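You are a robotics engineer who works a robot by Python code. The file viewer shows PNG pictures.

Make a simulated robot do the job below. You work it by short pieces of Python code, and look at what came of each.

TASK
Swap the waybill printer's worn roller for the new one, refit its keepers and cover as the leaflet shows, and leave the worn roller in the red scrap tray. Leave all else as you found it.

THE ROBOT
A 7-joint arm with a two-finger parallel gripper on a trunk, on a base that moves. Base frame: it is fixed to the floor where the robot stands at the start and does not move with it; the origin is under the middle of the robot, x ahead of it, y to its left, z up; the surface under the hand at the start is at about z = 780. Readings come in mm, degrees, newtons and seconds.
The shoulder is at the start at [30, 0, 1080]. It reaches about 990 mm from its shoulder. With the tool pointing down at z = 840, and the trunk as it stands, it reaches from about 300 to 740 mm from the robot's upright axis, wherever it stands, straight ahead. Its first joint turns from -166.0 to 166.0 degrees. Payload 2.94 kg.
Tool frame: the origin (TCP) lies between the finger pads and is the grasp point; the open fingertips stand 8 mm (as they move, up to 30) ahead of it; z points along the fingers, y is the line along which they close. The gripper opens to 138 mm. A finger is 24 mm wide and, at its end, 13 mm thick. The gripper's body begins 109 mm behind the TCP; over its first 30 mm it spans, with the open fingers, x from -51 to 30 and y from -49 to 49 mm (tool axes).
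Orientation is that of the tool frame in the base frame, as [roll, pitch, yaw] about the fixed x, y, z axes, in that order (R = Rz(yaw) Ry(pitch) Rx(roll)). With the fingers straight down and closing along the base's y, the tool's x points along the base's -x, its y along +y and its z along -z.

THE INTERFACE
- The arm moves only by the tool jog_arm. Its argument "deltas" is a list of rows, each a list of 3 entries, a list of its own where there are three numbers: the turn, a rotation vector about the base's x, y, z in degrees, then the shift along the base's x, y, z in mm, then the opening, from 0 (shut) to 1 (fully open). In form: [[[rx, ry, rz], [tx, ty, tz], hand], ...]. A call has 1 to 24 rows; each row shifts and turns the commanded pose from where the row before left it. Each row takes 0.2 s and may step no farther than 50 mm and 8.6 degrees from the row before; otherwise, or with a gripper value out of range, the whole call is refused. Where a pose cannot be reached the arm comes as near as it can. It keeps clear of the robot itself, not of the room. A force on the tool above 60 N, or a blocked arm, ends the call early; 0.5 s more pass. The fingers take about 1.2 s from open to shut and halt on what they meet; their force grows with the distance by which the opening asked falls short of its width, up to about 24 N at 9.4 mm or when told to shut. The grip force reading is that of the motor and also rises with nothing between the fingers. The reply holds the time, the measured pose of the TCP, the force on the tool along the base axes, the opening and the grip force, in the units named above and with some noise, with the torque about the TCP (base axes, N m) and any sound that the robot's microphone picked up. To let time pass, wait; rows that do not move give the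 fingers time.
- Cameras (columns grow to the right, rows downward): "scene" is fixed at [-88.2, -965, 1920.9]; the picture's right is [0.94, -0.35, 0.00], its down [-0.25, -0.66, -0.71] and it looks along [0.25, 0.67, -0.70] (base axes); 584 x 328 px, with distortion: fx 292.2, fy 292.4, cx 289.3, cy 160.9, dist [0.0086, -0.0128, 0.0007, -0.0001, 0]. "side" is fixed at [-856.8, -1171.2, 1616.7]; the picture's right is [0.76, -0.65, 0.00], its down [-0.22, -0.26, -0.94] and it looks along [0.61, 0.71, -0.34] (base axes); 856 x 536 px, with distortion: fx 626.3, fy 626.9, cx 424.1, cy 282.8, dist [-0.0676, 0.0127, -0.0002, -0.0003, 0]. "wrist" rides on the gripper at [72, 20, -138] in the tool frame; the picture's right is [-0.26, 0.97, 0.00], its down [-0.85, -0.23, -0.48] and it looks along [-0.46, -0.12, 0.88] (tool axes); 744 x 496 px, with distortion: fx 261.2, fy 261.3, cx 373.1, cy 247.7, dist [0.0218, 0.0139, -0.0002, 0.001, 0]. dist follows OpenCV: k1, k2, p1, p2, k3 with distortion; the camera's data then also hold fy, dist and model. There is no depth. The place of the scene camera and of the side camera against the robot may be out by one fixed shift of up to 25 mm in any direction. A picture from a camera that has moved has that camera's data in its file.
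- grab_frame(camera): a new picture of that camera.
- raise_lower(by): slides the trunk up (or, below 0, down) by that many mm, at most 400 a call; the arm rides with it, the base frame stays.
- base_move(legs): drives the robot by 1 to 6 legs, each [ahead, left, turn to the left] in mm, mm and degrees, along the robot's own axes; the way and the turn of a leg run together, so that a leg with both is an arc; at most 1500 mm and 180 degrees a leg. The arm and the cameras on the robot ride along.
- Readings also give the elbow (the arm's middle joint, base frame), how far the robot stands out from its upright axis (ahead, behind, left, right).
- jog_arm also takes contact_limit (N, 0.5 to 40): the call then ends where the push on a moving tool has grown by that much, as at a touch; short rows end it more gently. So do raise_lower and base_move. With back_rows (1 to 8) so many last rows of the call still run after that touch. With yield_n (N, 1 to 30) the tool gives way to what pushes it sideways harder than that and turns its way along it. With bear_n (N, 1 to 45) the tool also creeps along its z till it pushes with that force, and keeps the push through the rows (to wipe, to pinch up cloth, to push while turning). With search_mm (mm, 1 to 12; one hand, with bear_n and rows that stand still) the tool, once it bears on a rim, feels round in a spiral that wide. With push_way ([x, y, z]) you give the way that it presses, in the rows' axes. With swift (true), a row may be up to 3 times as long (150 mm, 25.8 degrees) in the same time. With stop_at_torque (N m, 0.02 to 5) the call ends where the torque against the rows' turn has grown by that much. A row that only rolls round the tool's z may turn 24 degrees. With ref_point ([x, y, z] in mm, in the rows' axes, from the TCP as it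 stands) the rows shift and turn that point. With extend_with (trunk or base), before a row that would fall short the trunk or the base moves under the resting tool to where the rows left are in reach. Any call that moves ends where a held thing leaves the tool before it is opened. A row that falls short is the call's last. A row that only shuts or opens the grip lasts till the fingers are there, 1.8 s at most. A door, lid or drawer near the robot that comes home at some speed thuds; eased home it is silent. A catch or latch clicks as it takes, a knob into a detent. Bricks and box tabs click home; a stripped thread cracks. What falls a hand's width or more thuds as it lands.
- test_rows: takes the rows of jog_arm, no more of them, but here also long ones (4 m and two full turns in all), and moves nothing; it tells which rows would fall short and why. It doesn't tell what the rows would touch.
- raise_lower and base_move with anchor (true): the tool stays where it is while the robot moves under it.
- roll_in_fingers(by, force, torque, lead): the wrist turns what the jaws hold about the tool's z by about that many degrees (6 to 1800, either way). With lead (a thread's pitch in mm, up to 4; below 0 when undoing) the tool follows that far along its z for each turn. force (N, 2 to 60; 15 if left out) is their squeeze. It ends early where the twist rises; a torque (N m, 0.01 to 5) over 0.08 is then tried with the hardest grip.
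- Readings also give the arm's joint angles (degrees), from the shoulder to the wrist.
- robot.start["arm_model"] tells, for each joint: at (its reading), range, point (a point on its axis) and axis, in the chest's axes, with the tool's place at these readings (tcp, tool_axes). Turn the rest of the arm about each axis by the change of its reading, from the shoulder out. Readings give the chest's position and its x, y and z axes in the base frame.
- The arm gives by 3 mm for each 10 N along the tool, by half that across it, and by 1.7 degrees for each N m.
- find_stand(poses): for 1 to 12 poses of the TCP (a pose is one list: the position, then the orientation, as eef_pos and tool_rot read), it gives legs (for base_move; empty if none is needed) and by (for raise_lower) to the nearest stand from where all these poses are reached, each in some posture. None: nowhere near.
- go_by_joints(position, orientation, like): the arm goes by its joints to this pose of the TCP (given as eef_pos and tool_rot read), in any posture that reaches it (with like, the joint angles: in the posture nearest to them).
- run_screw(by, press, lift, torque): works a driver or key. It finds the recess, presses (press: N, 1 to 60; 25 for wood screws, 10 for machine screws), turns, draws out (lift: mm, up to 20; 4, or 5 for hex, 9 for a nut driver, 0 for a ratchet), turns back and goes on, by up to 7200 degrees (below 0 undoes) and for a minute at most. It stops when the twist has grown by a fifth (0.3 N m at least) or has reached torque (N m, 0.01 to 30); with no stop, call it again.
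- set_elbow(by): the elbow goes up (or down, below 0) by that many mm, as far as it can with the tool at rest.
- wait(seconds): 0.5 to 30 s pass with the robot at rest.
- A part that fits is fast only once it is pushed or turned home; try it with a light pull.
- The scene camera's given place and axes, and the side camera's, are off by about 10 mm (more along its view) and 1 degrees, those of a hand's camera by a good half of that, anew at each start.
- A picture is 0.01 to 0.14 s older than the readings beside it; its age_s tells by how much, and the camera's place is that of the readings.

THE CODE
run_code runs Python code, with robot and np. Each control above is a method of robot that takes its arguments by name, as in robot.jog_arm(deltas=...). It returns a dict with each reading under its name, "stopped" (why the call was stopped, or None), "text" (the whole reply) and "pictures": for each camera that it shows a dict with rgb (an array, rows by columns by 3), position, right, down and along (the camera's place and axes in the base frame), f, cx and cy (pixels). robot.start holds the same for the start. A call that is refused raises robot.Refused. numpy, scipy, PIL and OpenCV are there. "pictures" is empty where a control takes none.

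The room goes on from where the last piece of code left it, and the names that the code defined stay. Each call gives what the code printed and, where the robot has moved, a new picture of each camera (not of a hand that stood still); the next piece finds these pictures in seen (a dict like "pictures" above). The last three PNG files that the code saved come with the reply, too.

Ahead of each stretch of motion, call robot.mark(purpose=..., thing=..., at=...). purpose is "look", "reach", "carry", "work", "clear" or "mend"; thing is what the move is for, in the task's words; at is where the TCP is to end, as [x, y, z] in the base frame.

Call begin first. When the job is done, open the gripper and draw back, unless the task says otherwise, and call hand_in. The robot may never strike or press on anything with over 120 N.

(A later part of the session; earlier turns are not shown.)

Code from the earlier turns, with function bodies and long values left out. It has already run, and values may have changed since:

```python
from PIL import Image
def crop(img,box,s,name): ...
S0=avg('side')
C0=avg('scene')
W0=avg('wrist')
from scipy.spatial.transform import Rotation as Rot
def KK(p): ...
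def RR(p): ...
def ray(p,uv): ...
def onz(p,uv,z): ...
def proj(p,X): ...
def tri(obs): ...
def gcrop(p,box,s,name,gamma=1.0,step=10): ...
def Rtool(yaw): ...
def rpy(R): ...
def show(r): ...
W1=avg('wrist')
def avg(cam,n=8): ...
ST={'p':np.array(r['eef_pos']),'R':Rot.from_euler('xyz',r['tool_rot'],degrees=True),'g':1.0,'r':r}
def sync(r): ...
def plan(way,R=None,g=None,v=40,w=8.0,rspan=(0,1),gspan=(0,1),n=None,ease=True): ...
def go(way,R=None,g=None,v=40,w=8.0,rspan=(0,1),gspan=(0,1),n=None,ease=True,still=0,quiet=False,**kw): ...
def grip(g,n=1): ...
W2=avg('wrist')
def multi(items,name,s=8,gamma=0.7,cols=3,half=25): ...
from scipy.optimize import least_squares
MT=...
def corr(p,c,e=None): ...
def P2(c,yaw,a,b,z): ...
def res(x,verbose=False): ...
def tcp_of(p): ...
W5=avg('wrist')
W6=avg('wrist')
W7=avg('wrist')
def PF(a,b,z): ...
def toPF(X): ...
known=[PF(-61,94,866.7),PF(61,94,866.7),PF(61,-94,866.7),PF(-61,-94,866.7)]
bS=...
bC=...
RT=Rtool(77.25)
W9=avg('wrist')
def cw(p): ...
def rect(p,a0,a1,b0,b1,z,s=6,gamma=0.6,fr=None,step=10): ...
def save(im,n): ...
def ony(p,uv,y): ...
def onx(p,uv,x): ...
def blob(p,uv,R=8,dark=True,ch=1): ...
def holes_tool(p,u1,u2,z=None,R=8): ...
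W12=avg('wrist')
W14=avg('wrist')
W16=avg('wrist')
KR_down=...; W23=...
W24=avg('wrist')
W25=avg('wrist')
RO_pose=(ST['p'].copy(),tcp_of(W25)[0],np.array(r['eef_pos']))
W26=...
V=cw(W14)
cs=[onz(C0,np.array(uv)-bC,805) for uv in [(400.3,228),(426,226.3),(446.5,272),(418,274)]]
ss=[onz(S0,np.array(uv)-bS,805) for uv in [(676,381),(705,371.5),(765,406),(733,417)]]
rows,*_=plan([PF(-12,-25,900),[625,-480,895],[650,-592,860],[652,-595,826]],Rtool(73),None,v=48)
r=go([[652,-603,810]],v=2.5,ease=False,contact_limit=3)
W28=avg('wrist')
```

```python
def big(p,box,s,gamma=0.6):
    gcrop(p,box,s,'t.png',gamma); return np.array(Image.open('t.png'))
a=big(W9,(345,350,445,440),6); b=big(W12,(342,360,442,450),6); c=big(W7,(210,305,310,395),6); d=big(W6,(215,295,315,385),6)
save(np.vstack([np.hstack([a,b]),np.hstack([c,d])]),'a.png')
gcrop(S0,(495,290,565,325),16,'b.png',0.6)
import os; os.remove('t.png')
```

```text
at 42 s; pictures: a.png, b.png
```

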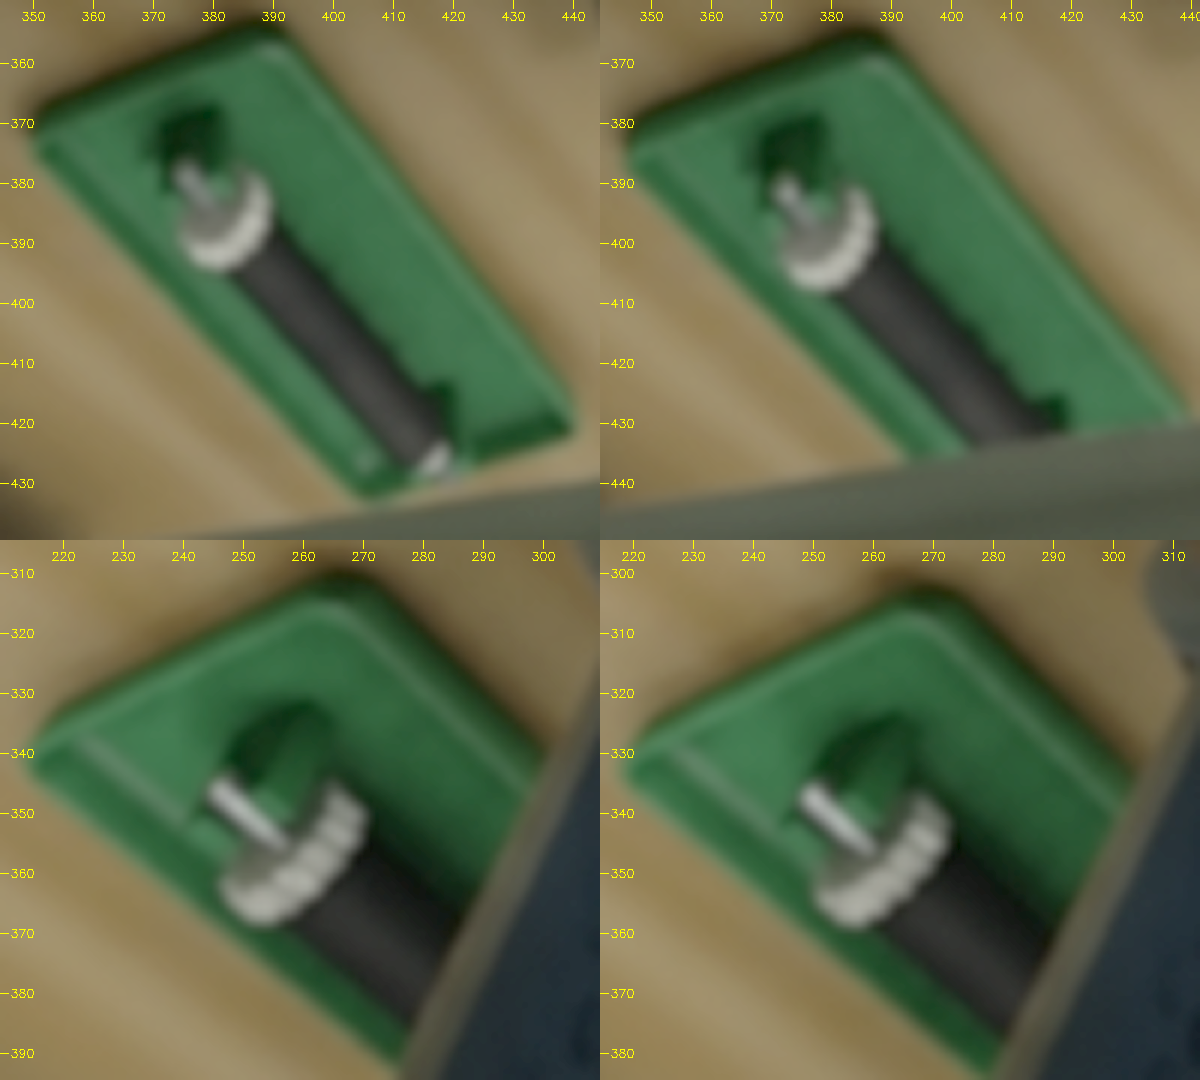

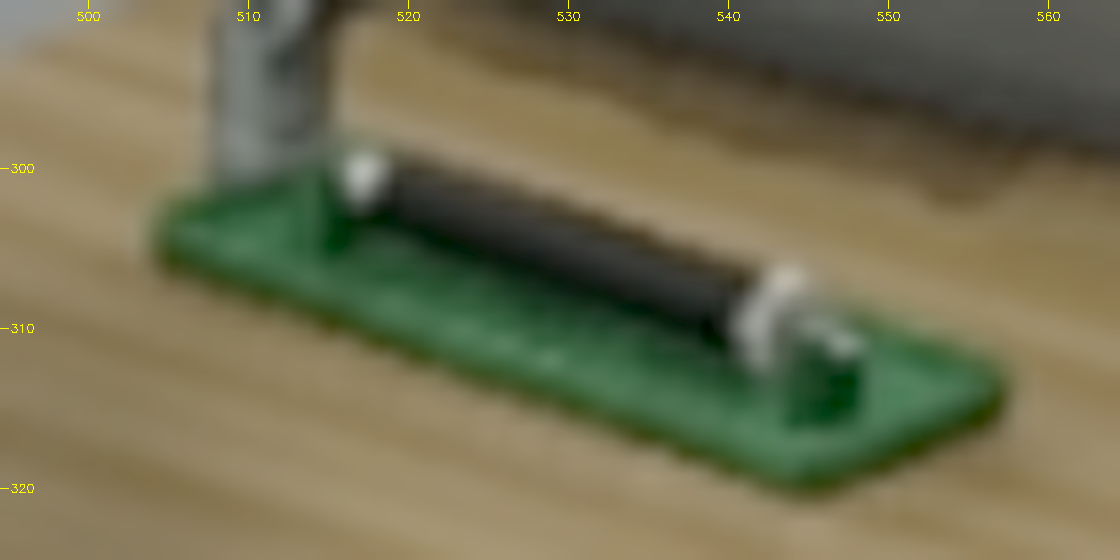

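```python
g_tip,e=tri([(cw(W0),(449,360.7)),(cw(W1),(543.5,288.3)),(cw(W2),(389.5,378.5)),(cw(W9),(375.3,378)),(cw(W12),(372,390.3)),(cw(W7),(245.5,345.5)),(cw(W6),(249,336.5))]); print(g_tip,e)
c_tip=onz(cw(W0),(548,341.7),g_tip[2]); print(c_tip,np.linalg.norm(c_tip-g_tip))
print(tri([(cw(W0),(535,344)),(cw(W2),(424.5,421.5)),(cw(W9),(416.8,426))]))
d=c_tip-g_tip; print('yaw',np.degrees(np.arctan2(-d[0],d[1])),'mid',(c_tip+g_tip)/2)
cc,e=tri([(cw(W2),(133,301)),(cw(W5),(103,335)),(cw(W16),(126,407)),(cw(W23),(60,367))]); print('ctrl',cc,e)
P3=known+[np.array([382.9,281.1,780]),g_tip,cc,np.array([134.7,3.6,1428.2]),np.array([250.2,-143.4,1428.2]),np.array([432.5,15,1238])]
uS=[(567.75,326.25),(598.25,318.75),(642.75,341),(611.5,350),(423,327),(547.5,311),(658.5,310.5),(417,141),(495,145),(497,203)]
uC=[(354.8,168.7),(378.3,166.3),(392.7,195.7),(366.2,199.2),(286,138),(360.3,144),(422.3,167.5),(246,60),(291,73),(318,92)]
w=np.array([1,1,1,1,1,1,1,.4,.4,.4])[:,None]
FC={}
for nm,p,u in (('S',S0,uS),('C',C0,uC)):
    f=lambda c:np.r_[((proj(corr(p,c),P3)-np.array(u))*w/0.6).ravel(),c[:3]/15,c[3:]/1]
    s=least_squares(f,np.zeros(6)); FC[nm]=s.x; print(nm,s.x,(proj(corr(p,s.x),P3)-np.array(u)).T)
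Sx,Cx=corr(S0,FC['S']),corr(C0,FC['C'])
for k,a,b in [('BR',(572.5,212.5),(382.5,96)),('BL',(467,195),(328,61)),('ledge low L',(465,200),(328,64)),('rack BR',(712,238),(462,150))]:
    print(k,*tri([(Sx,np.array(a)),(Cx,np.array(b))]))
```

```text
[757.13  53.36 801.05] [array([0.6, 0.1]), array([1. , 0.8]), array([0.3, 0.5]), array([0.4, 0.2]), array([-0.3,  0. ]), array([-0.3, -2.1]), array([ 0. , -1.2])]
[751.54 207.54 801.05] 154.2816871388116
(array([750.77, 188.01, 803.75]), [array([0.7, 0.9]), array([-0.2, -0.6]), array([ 0.4, -0.4])])
yaw 2.076185777355763 mid [754.34 130.45 801.05]
ctrl [ 888.87 -277.95  875.83] [array([0.8, 0.2]), array([ 0.5, -0.1]), array([-0.8,  0.4]), array([-0.7, -0.4])]
S [  6.58   5.79 -14.08  -0.19   0.3   -0.01] [[-0.36 -0.14  0.83  0.24 -0.44  0.59 -0.66  0.97 -0.51 -1.1 ]
 [ 0.01  0.02  0.29  0.2  -0.86  1.07 -0.82  1.85 -0.29 -1.2 ]]
C [14.09 13.33  7.94 -0.03 -0.25 -0.06] [[-0.53 -0.28  0.17  0.66 -0.39  0.52 -0.15  0.18  0.48 -0.67]
 [-0.01 -0.09  0.04 -0.46 -0.25 -0.01  0.57  0.97  1.4  -1.26]]
BR [ 755.3   -19.95 1162.86] [array([0.6, 0.5]), array([-0.4, -0.4])]
BL [ 666.74  371.77 1170.99] [array([0., 0.]), array([-0., -0.])]
ledge low L [ 674.93  386.92 1147.6 ] [array([0.6, 0.6]), array([-0.3, -0.4])]
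rack BR [ 830.57 -442.3  1156.22] [array([0.2, 0.1]), array([-0.2, -0.1])]
at 42 s; pictures: none, as the robot has not moved
```

```python
M=cw(MT)
for z in (19,21,23,25): A,B=onz(M,(346,107.3),z),onz(M,(405.5,319.5),z); print(z,A,B,np.linalg.norm(A-B))
ST['p']=np.array([652,-603,818.2]); ST['R']=Rtool(73)
ax=np.array([-np.sin(np.radians(2.1)),np.cos(np.radians(2.1)),0])
RN=Rot.from_rotvec(-20*ax,degrees=True)*Rtool(92.1); zt=RN.as_matrix()[:,2]; print(zt)
NR=np.array([754.3,130.5,802])
GN=NR-22*zt-ax*2
pre=GN-45*zt; print(GN,pre)
way=[[651,-600,858],[645,-480,905],[640,-250,915],[672,-20,905],pre]
rows,*_=plan(way,RN,36,v=49,rspan=(0.15,0.85))
print(len(rows),robot.test_rows(deltas=rows)['text'])
# wrist clearance from the ledge along the way
p=ST['p'].copy(); R=ST['R']
for row in rows:
    p=p+row[1]; R=Rot.from_rotvec(row[0],degrees=True)*R; w=p-272*R.as_matrix()[:,2]
    print(p.round(),w.round(),round(747-0.175*(w[1]+20)-w[0]),end=' | ')
```

```text
19 [74.09  0.77 19.  ] [-74.51   0.08  19.  ] 148.59906028032404
21 [74.13  0.59 21.  ] [-76.43  -0.1   21.  ] 150.56316714018732
23 [74.17  0.42 23.  ] [-78.35  -0.28  23.  ] 152.52727400005065
25 [74.22  0.25 25.  ] [-80.27  -0.46  25.  ] 154.49138085991396
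[ 0.34  0.01 -0.94]
[746.85 128.23 822.67] [731.47 127.66 864.96]
21 every row is in reach
[ 652. -602.  843.] [ 652. -602. 1115.] 197 | [ 651. -598.  863.] [ 651. -598. 1135.] 197 | [ 649. -579.  879.] [ 649. -579. 1151.] 196 | [ 647. -543.  893.] [ 642. -542. 1165.] 196 | [ 646. -498.  903.] [ 634. -497. 1175.] 197 | [ 644. -457.  907.] [ 626. -455. 1178.] 197 | [ 643. -414.  910.] [ 618. -412. 1181.] 198 | [ 642. -369.  912.] [ 610. -367. 1182.] 197 | [ 641. -322.  914.] [ 603. -320. 1183.] 197 | [ 640. -275.  915.] [ 596. -273. 1183.] 195 | [ 640. -228.  915.] [ 590. -226. 1182.] 193 | [ 644. -180.  914.] [ 587. -179. 1180.] 188 | [ 650. -134.  912.] [ 587. -133. 1177.] 180 | [658. -89. 910.] [ 588.  -89. 1173.] 171 | [666. -47. 907.] [ 591.  -47. 1168.] 161 | [675.  -8. 904.] [ 593.  -10. 1163.] 152 | [685.  27. 898.] [ 598.   24. 1155.] 142 | [698.  58. 889.] [ 605.   55. 1145.] 129 | [710.  86. 880.] [ 617.   82. 1136.] 112 | [722. 109. 872.] [ 629.  106. 1128.] 96 | [731. 128. 865.] [ 639.  124. 1121.] 83 |
at 42 s; pictures: scene, wrist, side
```

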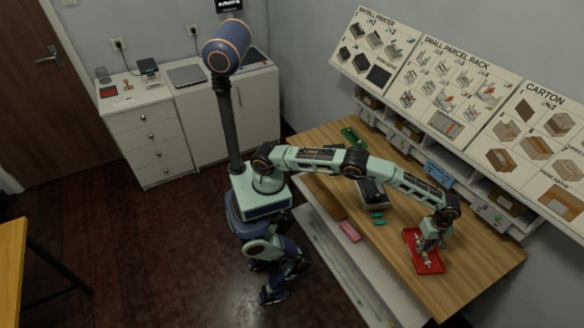

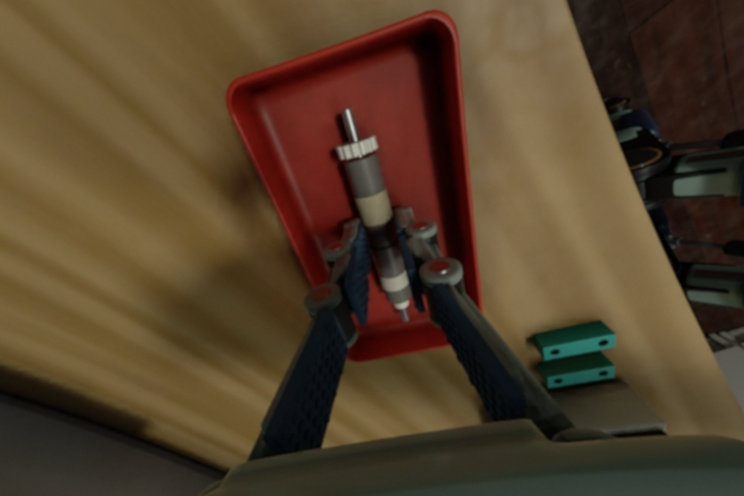

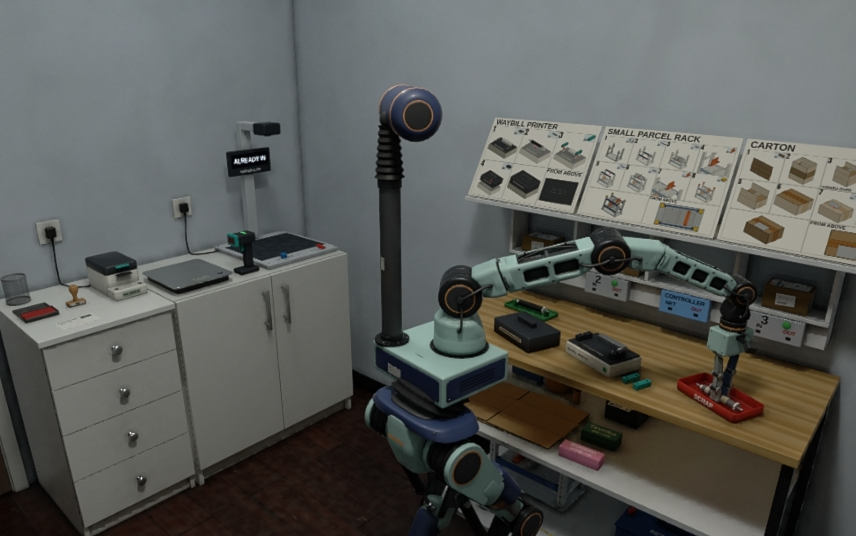

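```python
robot.mark(purpose='clear',thing="worn roller",at=[651,-600,858])
r=grip(36)
robot.mark(purpose='reach',thing="new roller",at=GN.tolist())
r=go(way,RN,36,v=49,rspan=(0.15,0.85))
print(r['joint angles'],r['elbow'])
W29=avg('wrist'); print(tcp_of(W29)[0],tcp_of(W29)[1].as_euler('xyz',degrees=True),RN.as_euler('xyz',degrees=True))
gcrop(W29,(280,80,480,330),5,'a.png',0.5)
S29=avg('side'); gcrop(S29,(460,170,620,360),6,'b.png',0.7,20)
```

```text
{'t': 42.0, 'eef_pos': [651.1, -602.7, 817.8], 'tool_rot': [-179.8, -0.2, -106.9], 'wrist_force': [-0.2, 0.1, -0.8], 'moment': [0.02, 0.02, -0.02], 'opening': 35.7, 'grip_force': 0.0, 'stopped': None}
21 rows; aim [731.47 127.66 864.96]
{'t': 46.7, 'eef_pos': [731.0, 129.6, 864.7], 'tool_rot': [-160.2, 0.0, -88.0], 'wrist_force': [0.2, 1.0, 0.4], 'moment': [0.0, -0.03, 0.02], 'opening': 35.7, 'grip_force': 0.2, 'stopped': None}
["joints allow a turn about the tool's z of: [270.0, -150.0]"]
[-23.0, 43.8, 8.5, 86.1, -25.8, 35.1, -44.4] [394.9, -34.6, 1315.1]
[732.58 127.51 865.28] [-160.11    0.06  -87.95] [-160.     0.   -87.9]
at 47 s; pictures: scene, wrist, side, a.png, b.png
```

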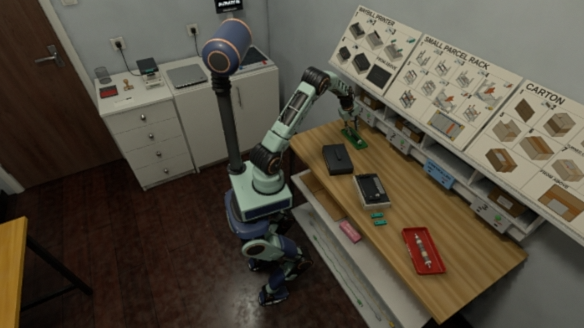

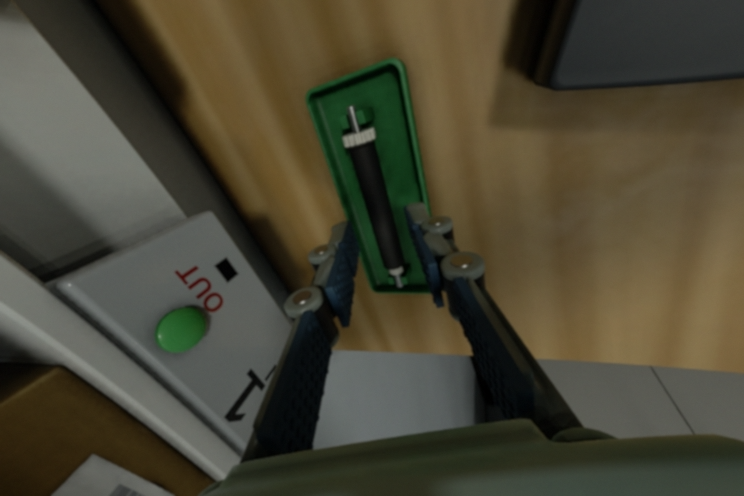

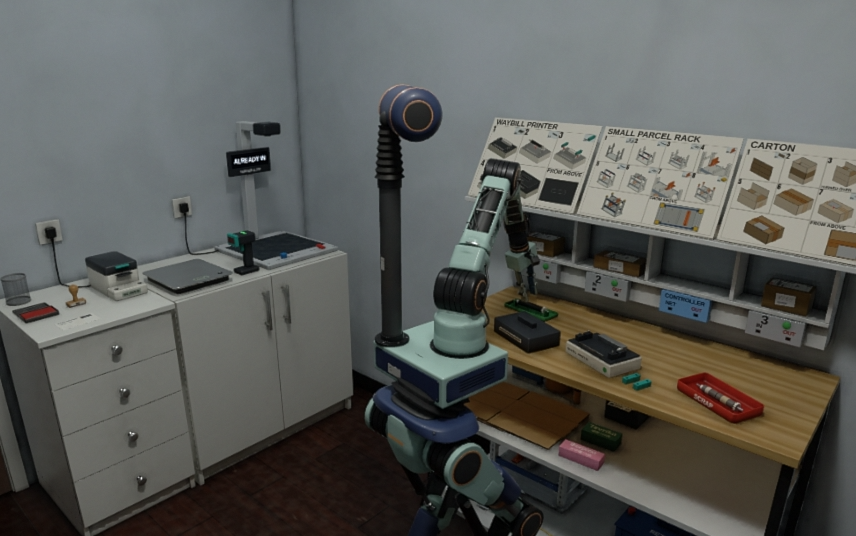

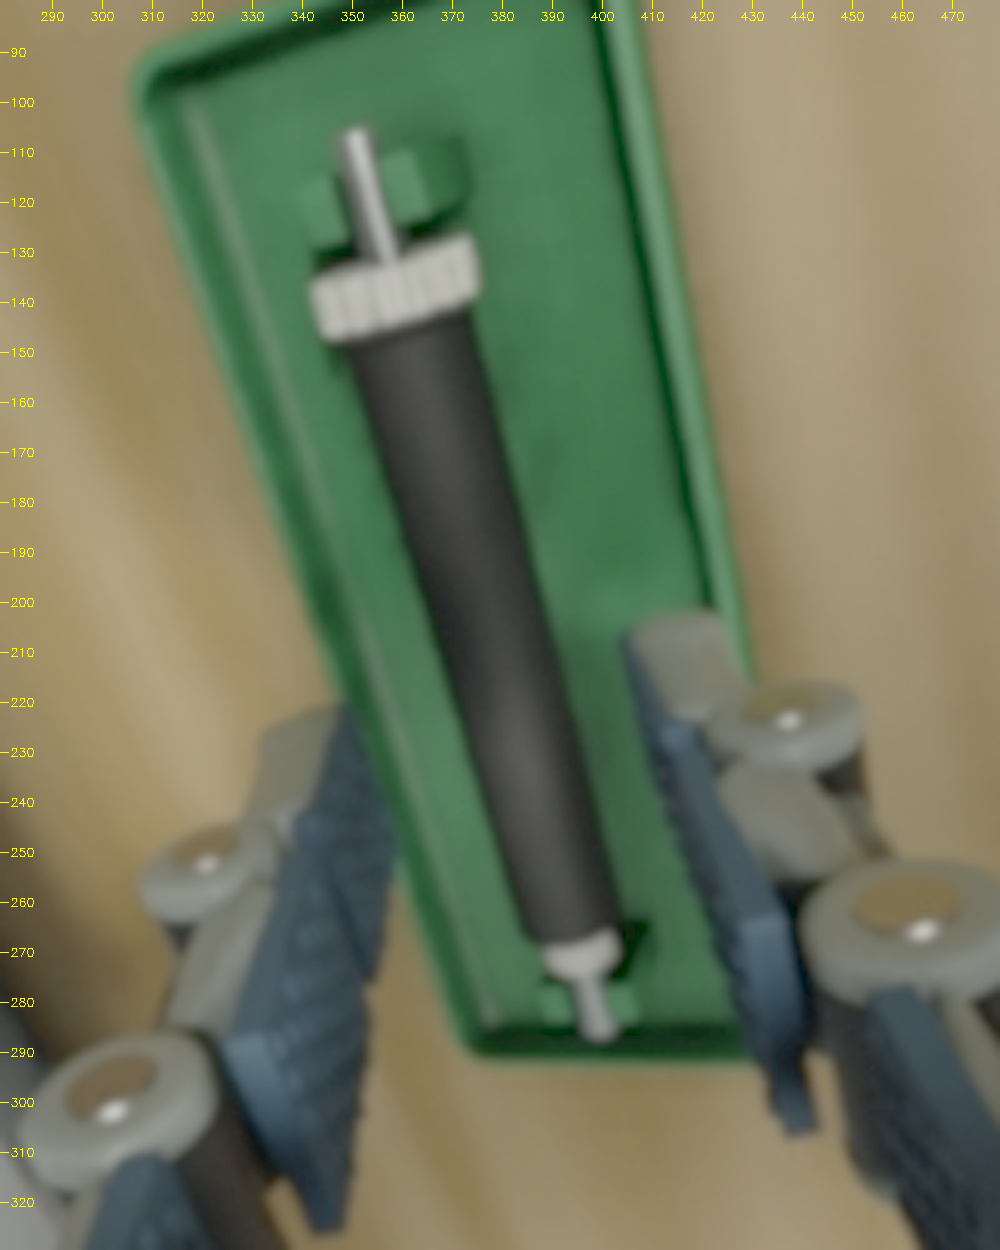

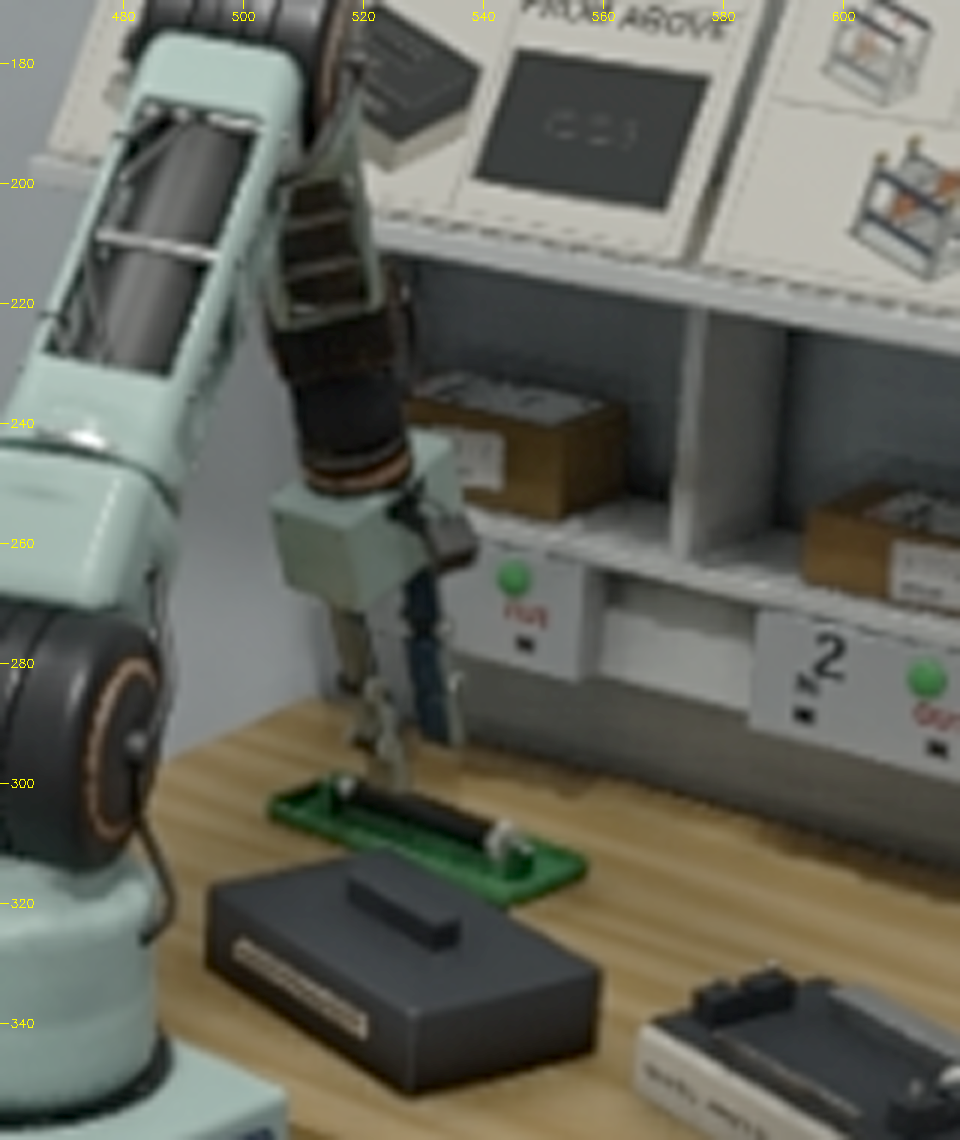

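```python
for z in (60,63,66,69):
    A,B=onz(M,(350.4,105),z),onz(M,(399.8,287.8),z); print(z,A,B,np.linalg.norm(A-B), 'gear',onz(M,(342.5,142),z),onz(M,(375.3,132.5),z),'body',onz(M,(365,200),z)[1],onz(M,(388,195),z)[1])
for z in (21,23): print('old gear',onz(M,(337,152.5),z),onz(M,(377.5,141),z))
print(tri([(cw(W29),(350.4,105)),(cw(W0),(449,360.7)),(cw(W9),(375.3,378)),(cw(W6),(249,336.5))]))
def TF(a,b,z): return np.array([b,a,z])*np.array([-1,-1,1])
def trect(p,z,s=6): return rect(dict(M,rgb=p['rgb']),-30,30,-90,90,z,s=s,fr=lambda a,b,zz:np.array([-b,-a,zz],float))
save(np.vstack([trect(W29,65),trect(W25,22),trect(W28,22)]),'a.png')
```

```text
60 [75.43  0.39 60.  ] [-75.06  -0.58  60.  ] 150.49315660767002 gear [ 55.96 -11.52  60.  ] [55.73 11.65 60.  ] body -8.079095377145267 9.702050971624603
63 [75.5   0.19 63.  ] [-77.34  -0.81  63.  ] 152.8407650479193 gear [ 55.73 -11.91  63.  ] [55.49 11.62 63.  ] body -8.418465965459967 9.640056246682228
66 [75.57 -0.02 66.  ] [-79.61  -1.03  66.  ] 155.18837348816854 gear [ 55.5 -12.3  66. ] [55.25 11.59 66.  ] body -8.757836553774672 9.578061521739855
69 [75.64 -0.23 69.  ] [-81.89  -1.25  69.  ] 157.53598192841784 gear [ 55.27 -12.7   69.  ] [55.02 11.56 69.  ] body -9.097207142089376 9.516066796797482
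old gear [ 54.68 -11.08  21.  ] [54.42 12.12 21.  ]
old gear [ 54.46 -11.4   23.  ] [54.21 12.1  23.  ]
(array([757.73,  53.14, 801.18]), [array([1.3, 0.2]), array([0.5, 0.4]), array([-0. ,  0.3]), array([-0.6, -1. ])])
at 47 s; pictures: a.png
```

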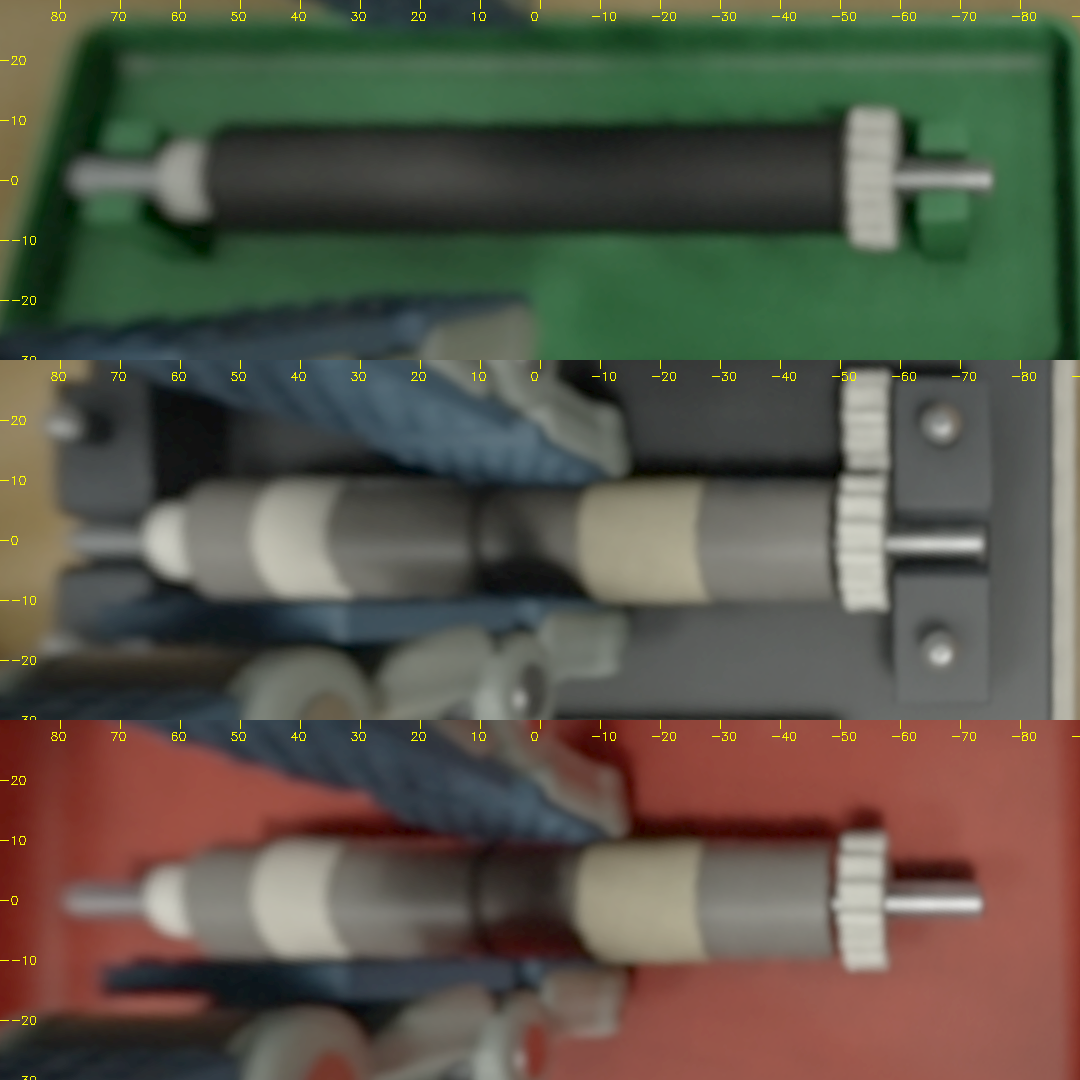

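```python
Rm=RN.as_matrix(); GN=ST['p']+Rm@np.array([1.0,-0.6,41])
r=go([GN],RN,29,v=8,contact_limit=6)
W30=avg('wrist'); print(tcp_of(W30)[0])
if not r['stopped']:
    r=grip(0)
W31=avg('wrist')
save(np.vstack([trect(W30,23),trect(W31,23),trect(W25,23)]),'a.png')
```

```text
7 rows; aim [746.09 127.2  826.64]
{'t': 48.9, 'eef_pos': [746.4, 128.2, 825.3], 'tool_rot': [-159.8, -0.1, -88.0], 'wrist_force': [-0.4, 0.1, -0.1], 'moment': [-0.03, 0.02, 0.0], 'opening': 29.3, 'grip_force': 0.1, 'stopped': None}
["joints allow a turn about the tool's z of: [270.0, -150.0]"]
[745.91 127.38 826.52]
{'t': 49.4, 'eef_pos': [746.5, 128.2, 825.3], 'tool_rot': [-159.8, -0.1, -88.0], 'wrist_force': [0.9, -0.5, 0.5], 'moment': [0.03, 0.0, 0.02], 'opening': 19.9, 'grip_force': 24.0, 'stopped': None}
at 49 s; pictures: scene, wrist, side, a.png
```

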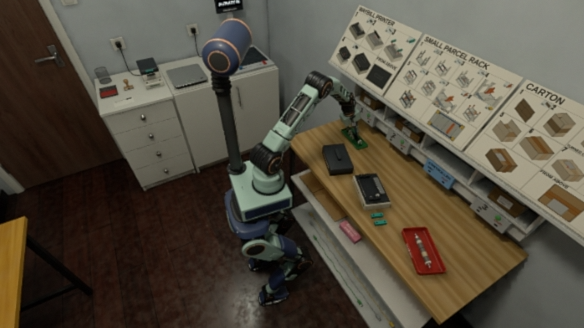

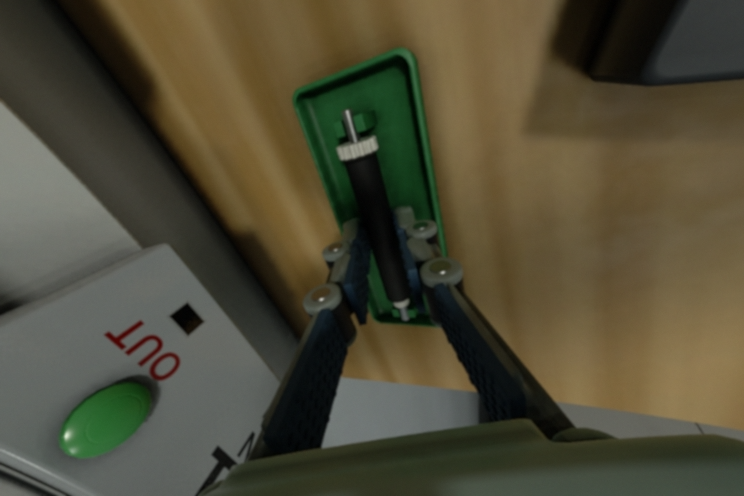

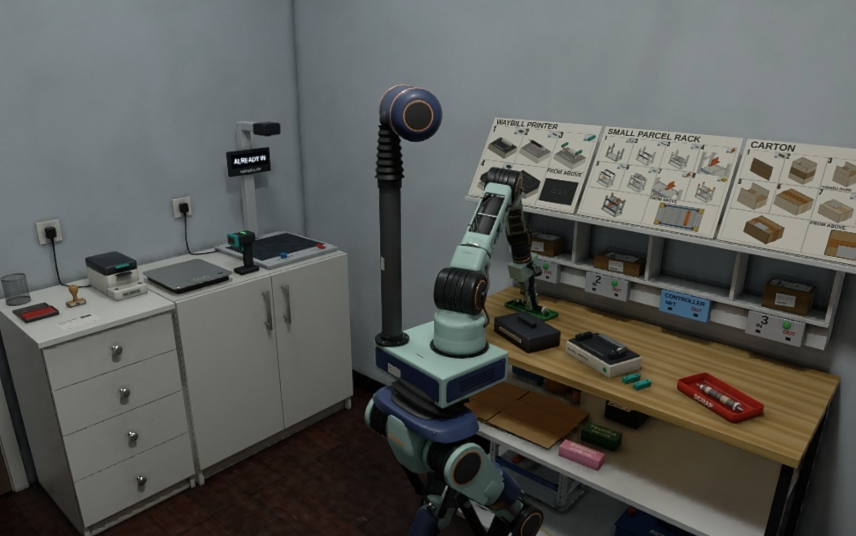

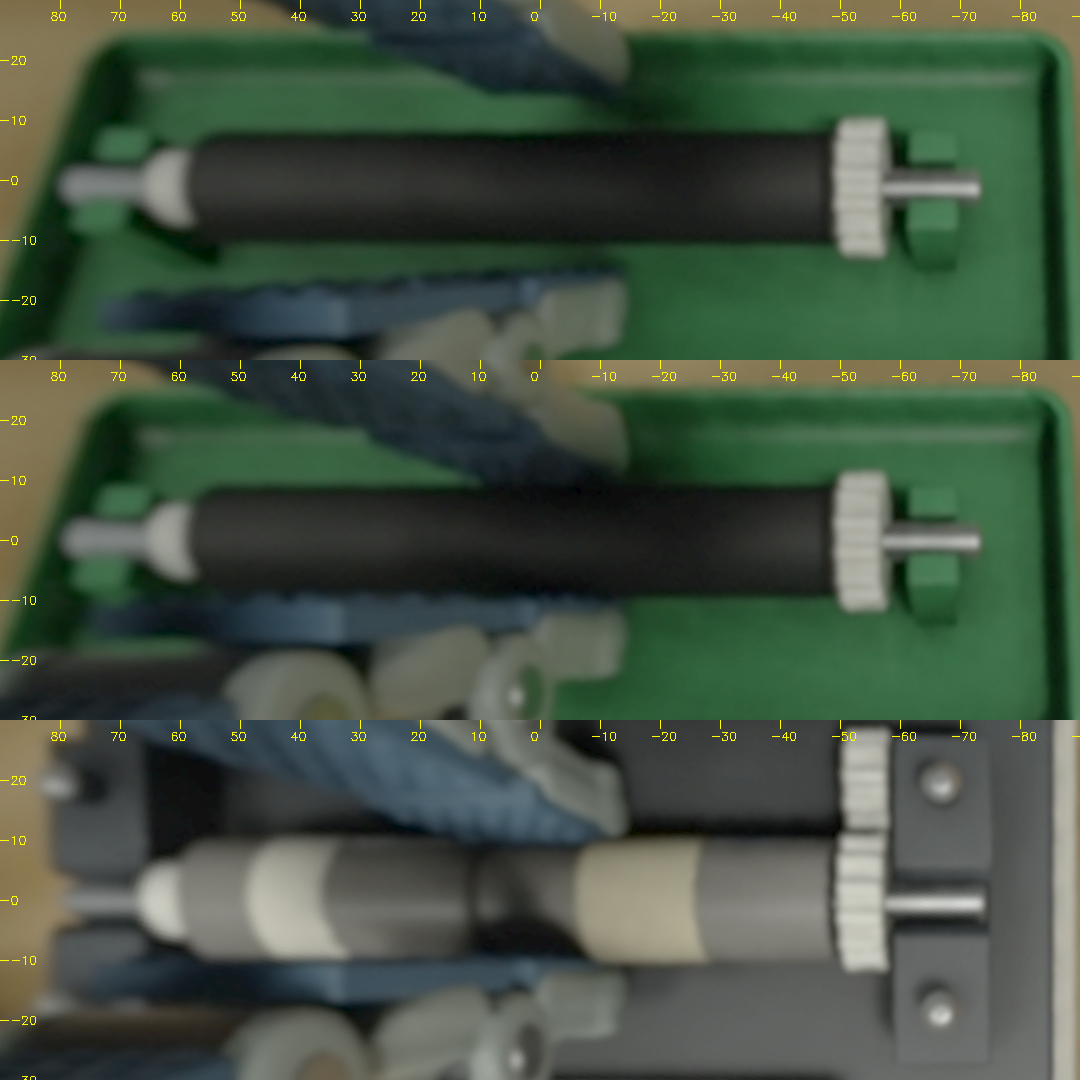

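```python
robot.mark(purpose='carry',thing="new roller",at=PF(-15.6,-1,863).tolist())
way=[GN+[-1,0,16],GN+[-16,-4,52],[680,0,908],PF(-12,45,906),PF(-15.6,-1,886)]
rows,*_=plan(way,RT,None,v=36,rspan=(0.3,0.92))
print(len(rows),robot.test_rows(deltas=rows)['text'])
p=ST['p'].copy(); R=ST['R']; cl=[]
for row in rows:
    p=p+row[1]; R=Rot.from_rotvec(row[0],degrees=True)*R; w=p-272*R.as_matrix()[:,2]; cl.append(747-0.175*(w[1]+20)-w[0])
    print(p.round(),round(cl[-1]),end=' | ')
if min(cl)>65:
    r=go(way,RT,None,v=36,rspan=(0.3,0.92))
    W32=avg('wrist'); print(toPF(tcp_of(W32)[0]),toPF(r['eef_pos']))
    save(np.vstack([trect(W32,23),trect(W26,23)]),'a.png')
    save(np.vstack([trect(W32,42),trect(W26,42)]),'b.png')
```

```text
19 every row is in reach
[745. 127. 841.] 70 | [741. 126. 859.] 74 | [731. 124. 877.] 84 | [722. 116. 886.] 94 | [713.  97. 894.] 108 | [702.  69. 901.] 121 | [692.  36. 906.] 129 | [681.   4. 908.] 137 | [672. -24. 908.] 144 | [663. -54. 908.] 150 | [655. -84. 908.] 155 | [ 647. -113.  908.] 160 | [ 639. -141.  907.] 165 | [ 632. -168.  907.] 168 | [ 626. -192.  907.] 171 | [ 619. -213.  906.] 173 | [ 614. -232.  902.] 174 | [ 609. -247.  893.] 178 | [ 605. -259.  886.] 184 | 19 rows; aim [ 605.06 -259.23  886.  ]
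{'t': 53.7, 'eef_pos': [604.1, -258.2, 884.9], 'tool_rot': [-179.9, -0.1, -102.4], 'wrist_force': [0.1, -0.4, -0.6], 'moment': [0.0, -0.01, 0.01], 'opening': 19.9, 'grip_force': 23.8, 'stopped': None}
["joints allow a turn about the tool's z of: [310.0, -130.0]"]
[-15.91  -1.04 885.33] [-16.77  -0.21 884.9 ]
at 54 s; pictures: scene, wrist, side, a.png, b.png
```

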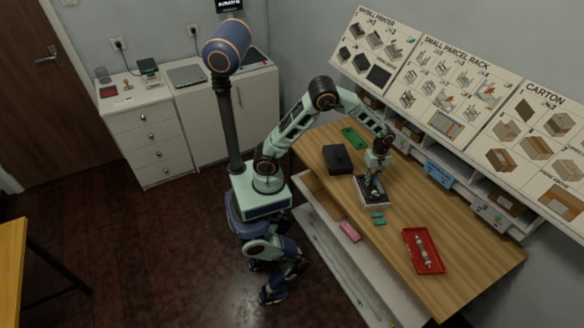

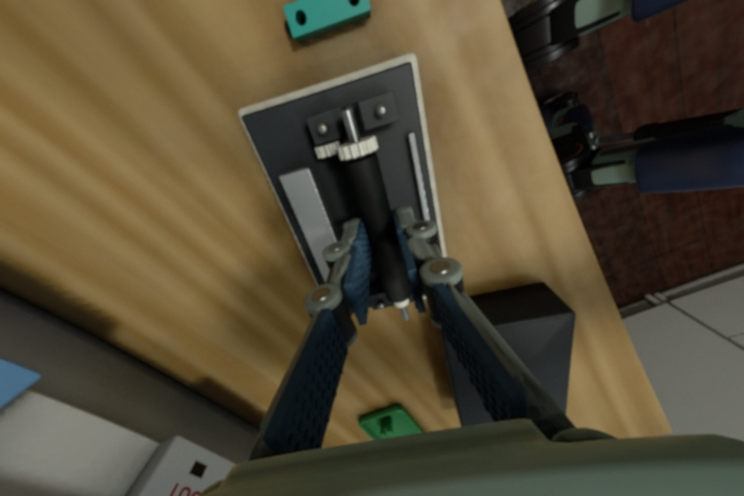

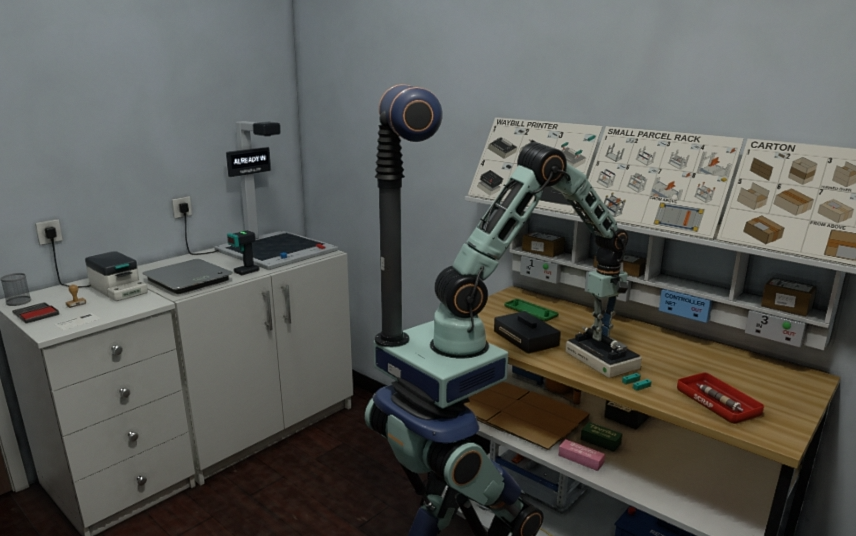

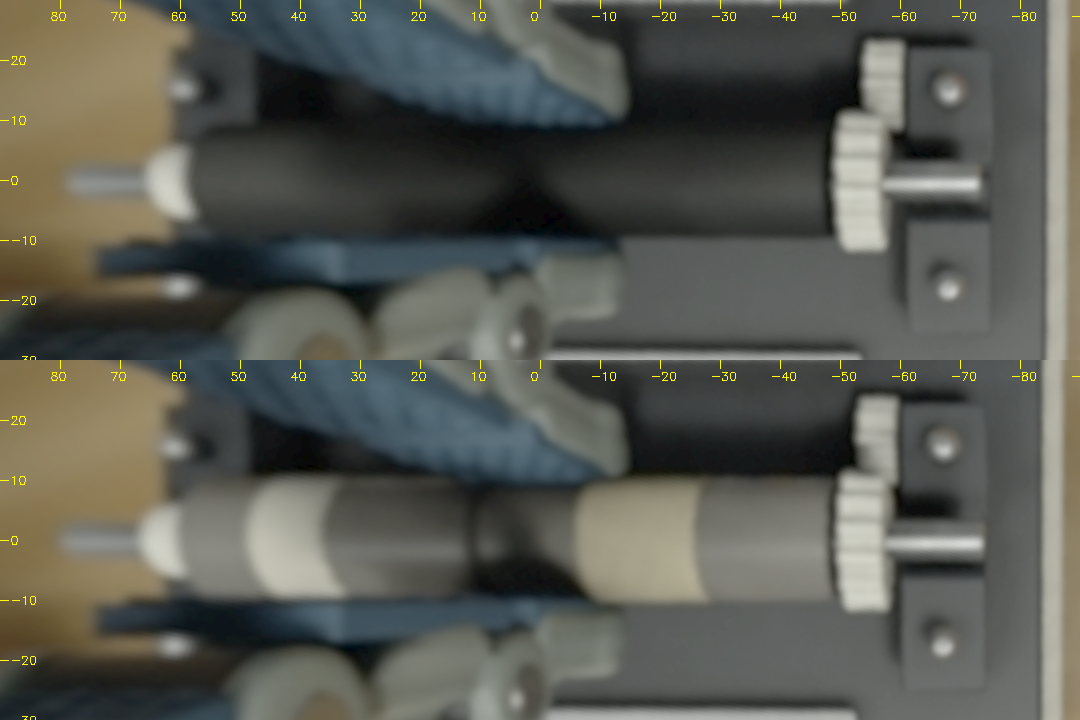

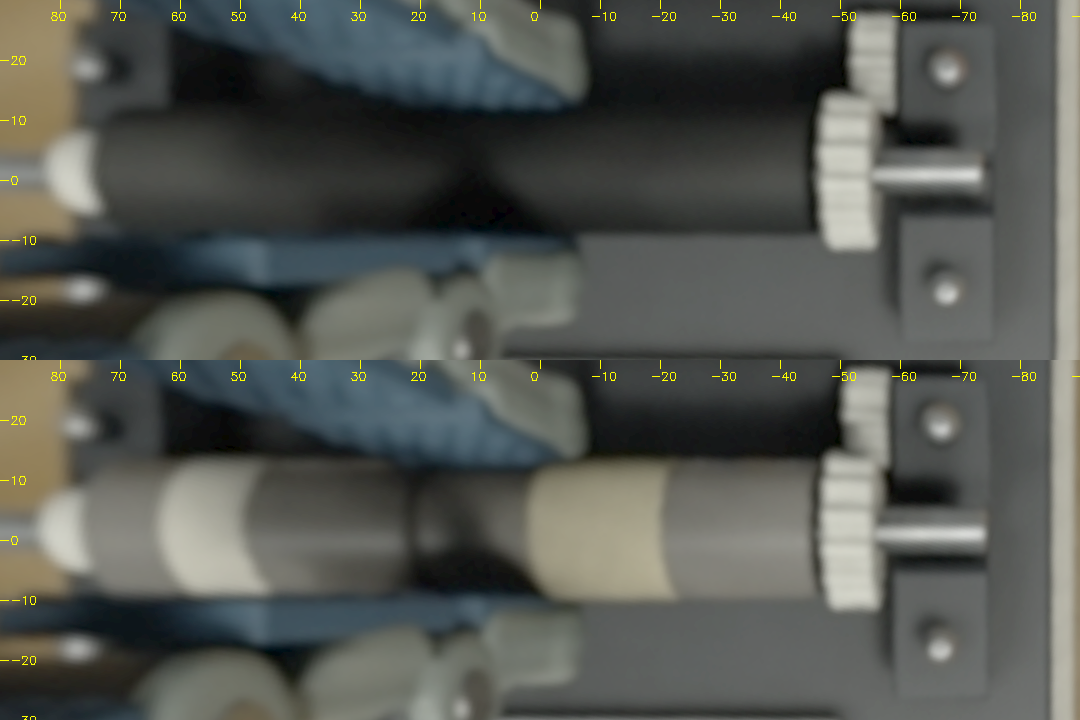

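```python
r=go([PF(-16.0,-2.3,873)],RT,v=7,n=2)
W33=avg('wrist')
r=go([PF(-16.0,-2.3,859)],v=2,ease=False,contact_limit=4)
W34=avg('wrist'); print(toPF(tcp_of(W34)[0]),toPF(r['eef_pos']))
save(np.vstack([trect(W33,30),trect(W34,23),trect(W25,23)]),'a.png')
```

```text
2 rows; aim [ 604.39 -260.41  873.  ]
{'t': 54.4, 'eef_pos': [604.4, -258.8, 872.4], 'tool_rot': [-179.9, -0.2, -102.5], 'wrist_force': [0.3, 0.4, 0.1], 'moment': [0.01, 0.01, 0.02], 'opening': 19.9, 'grip_force': 23.9, 'stopped': None}
["joints allow a turn about the tool's z of: [310.0, -130.0]"]
7 rows; aim [ 604.39 -260.41  859.  ]
{'t': 56.0, 'eef_pos': [604.5, -260.7, 863.9], 'tool_rot': [-179.8, -0.2, -102.5], 'wrist_force': [-0.5, -1.1, 0.3], 'moment': [0.02, 0.0, -0.04], 'opening': 19.9, 'grip_force': 24.1, 'stopped': "stopped in row 6: the force on the tool changed by as much as was asked; the commanded pose now lies on the row's line, as far along as the tool got"}
["joints allow a turn about the tool's z of: [310.0, -130.0]", "stopped in row 6: the force on the tool changed by as much as was asked; the commanded pose now lies on the row's line, as far along as the tool got"]
[-15.41  -1.85 864.87] [-15.83  -2.56 863.9 ]
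at 56 s; pictures: scene, wrist, side, a.png
```

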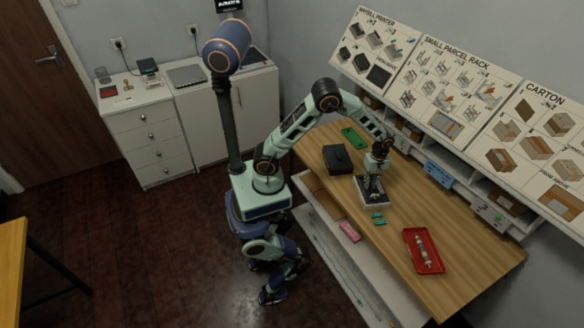

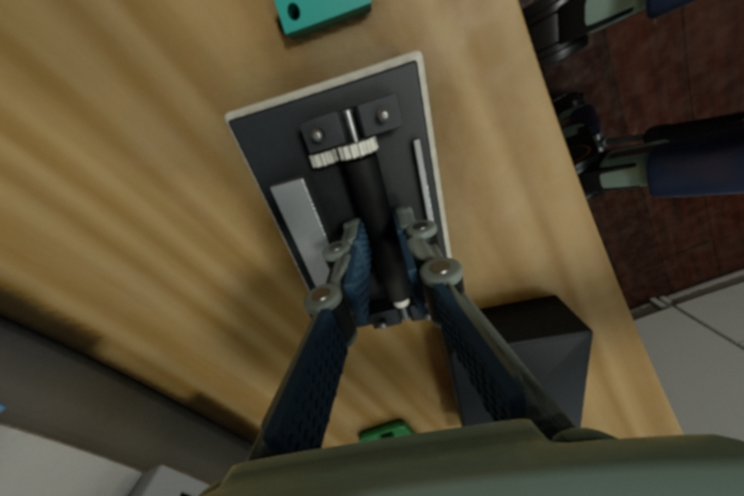

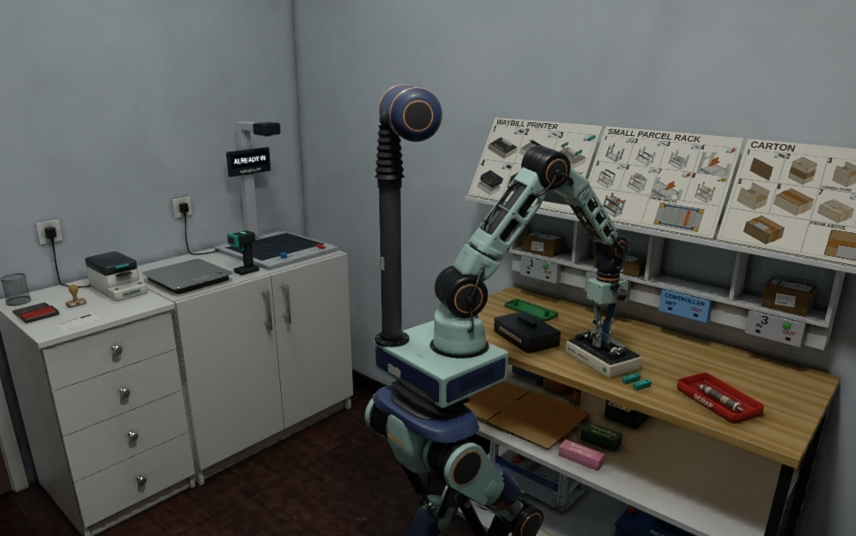

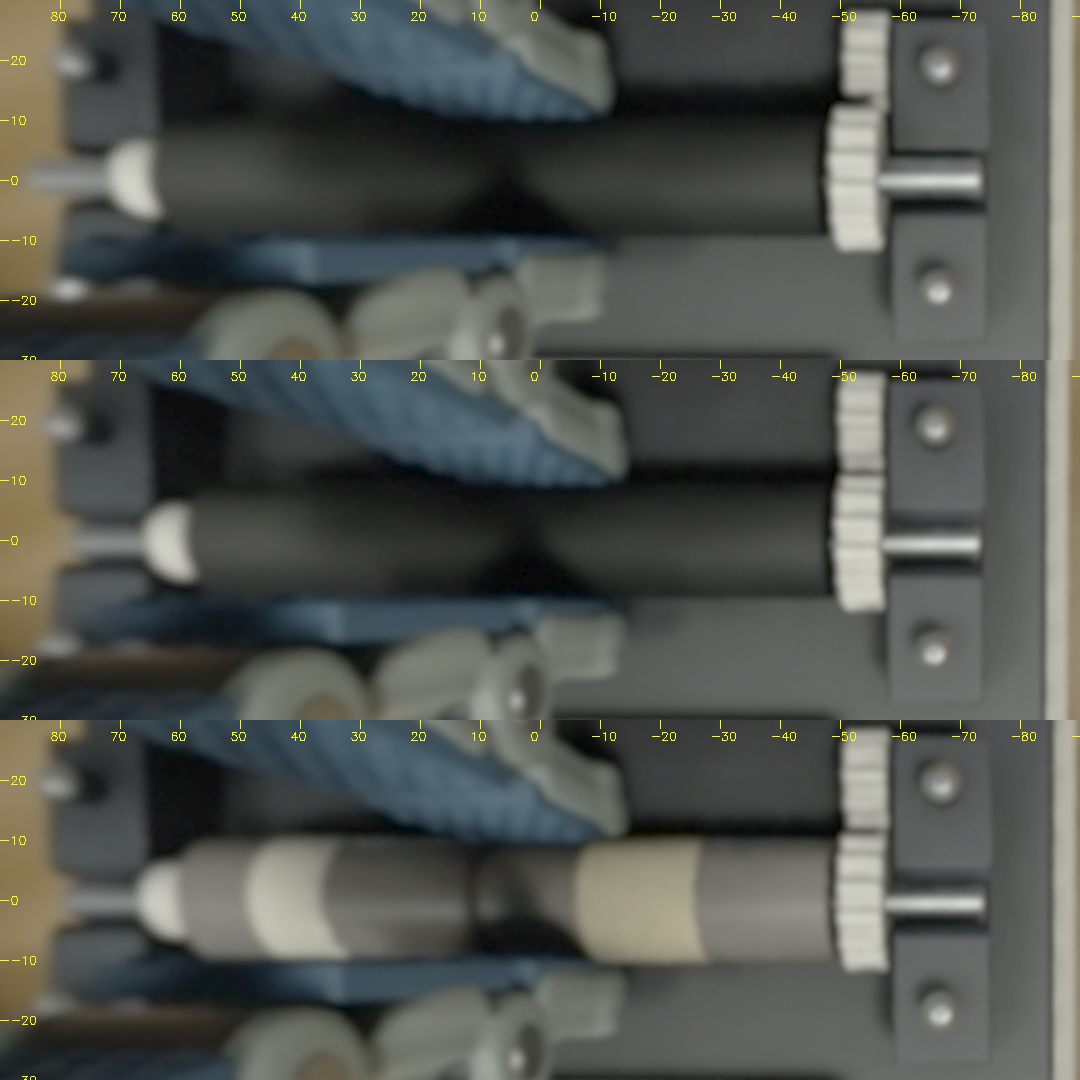

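```python
ST['p']=PF(-16.0,-2.3,864.3); ST['R']=RT
robot.mark(purpose='clear',thing="new roller",at=PF(-16,-4,890).tolist())
r=grip(31)
W35=avg('wrist')
robot.mark(purpose='reach',thing="right keeper",at=KR_down.tolist())
r=go([PF(-16,-5,888),PF(-15.5,-60,900),PF(-15,-125,880),PF(-15,-133,835)],RT,68,v=40,gspan=(0.25,0.9))
W36=avg('wrist'); print(toPF(tcp_of(W36)[0]),toPF(r['eef_pos']))
gcrop(W36,(300,160,470,290),7,'a.png',0.5)
gcrop(W36,(300,260,480,430),6,'b.png',0.5)
holes_tool(W36,(356.3,229),(405.5,217),R=7)
```

```text
{'t': 56.6, 'eef_pos': [604.5, -260.7, 863.9], 'tool_rot': [-179.9, -0.2, -102.5], 'wrist_force': [0.1, 0.1, 0.3], 'moment': [-0.02, -0.07, 0.0], 'opening': 31.6, 'grip_force': 0.0, 'stopped': None}
7 rows; aim [ 576.52 -388.11  835.  ]
{'t': 59.0, 'eef_pos': [575.7, -385.2, 834.1], 'tool_rot': [179.6, -0.2, -102.8], 'wrist_force': [-0.2, -0.4, 0.5], 'moment': [-0.01, -0.03, 0.01], 'opening': 70.8, 'grip_force': 0.1, 'stopped': None}
["joints allow a turn about the tool's z of: [330.0, -110.0]"]
[ -14.94 -131.    836.49] [ -16.44 -130.34  834.1 ]
px [356.19 229.61] [405.03 217.33] centre(tool) [-0.99 -0.15 40.3 ] len 36.0 ang -0.2
at 59 s; pictures: scene, wrist, side, a.png, b.png
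```

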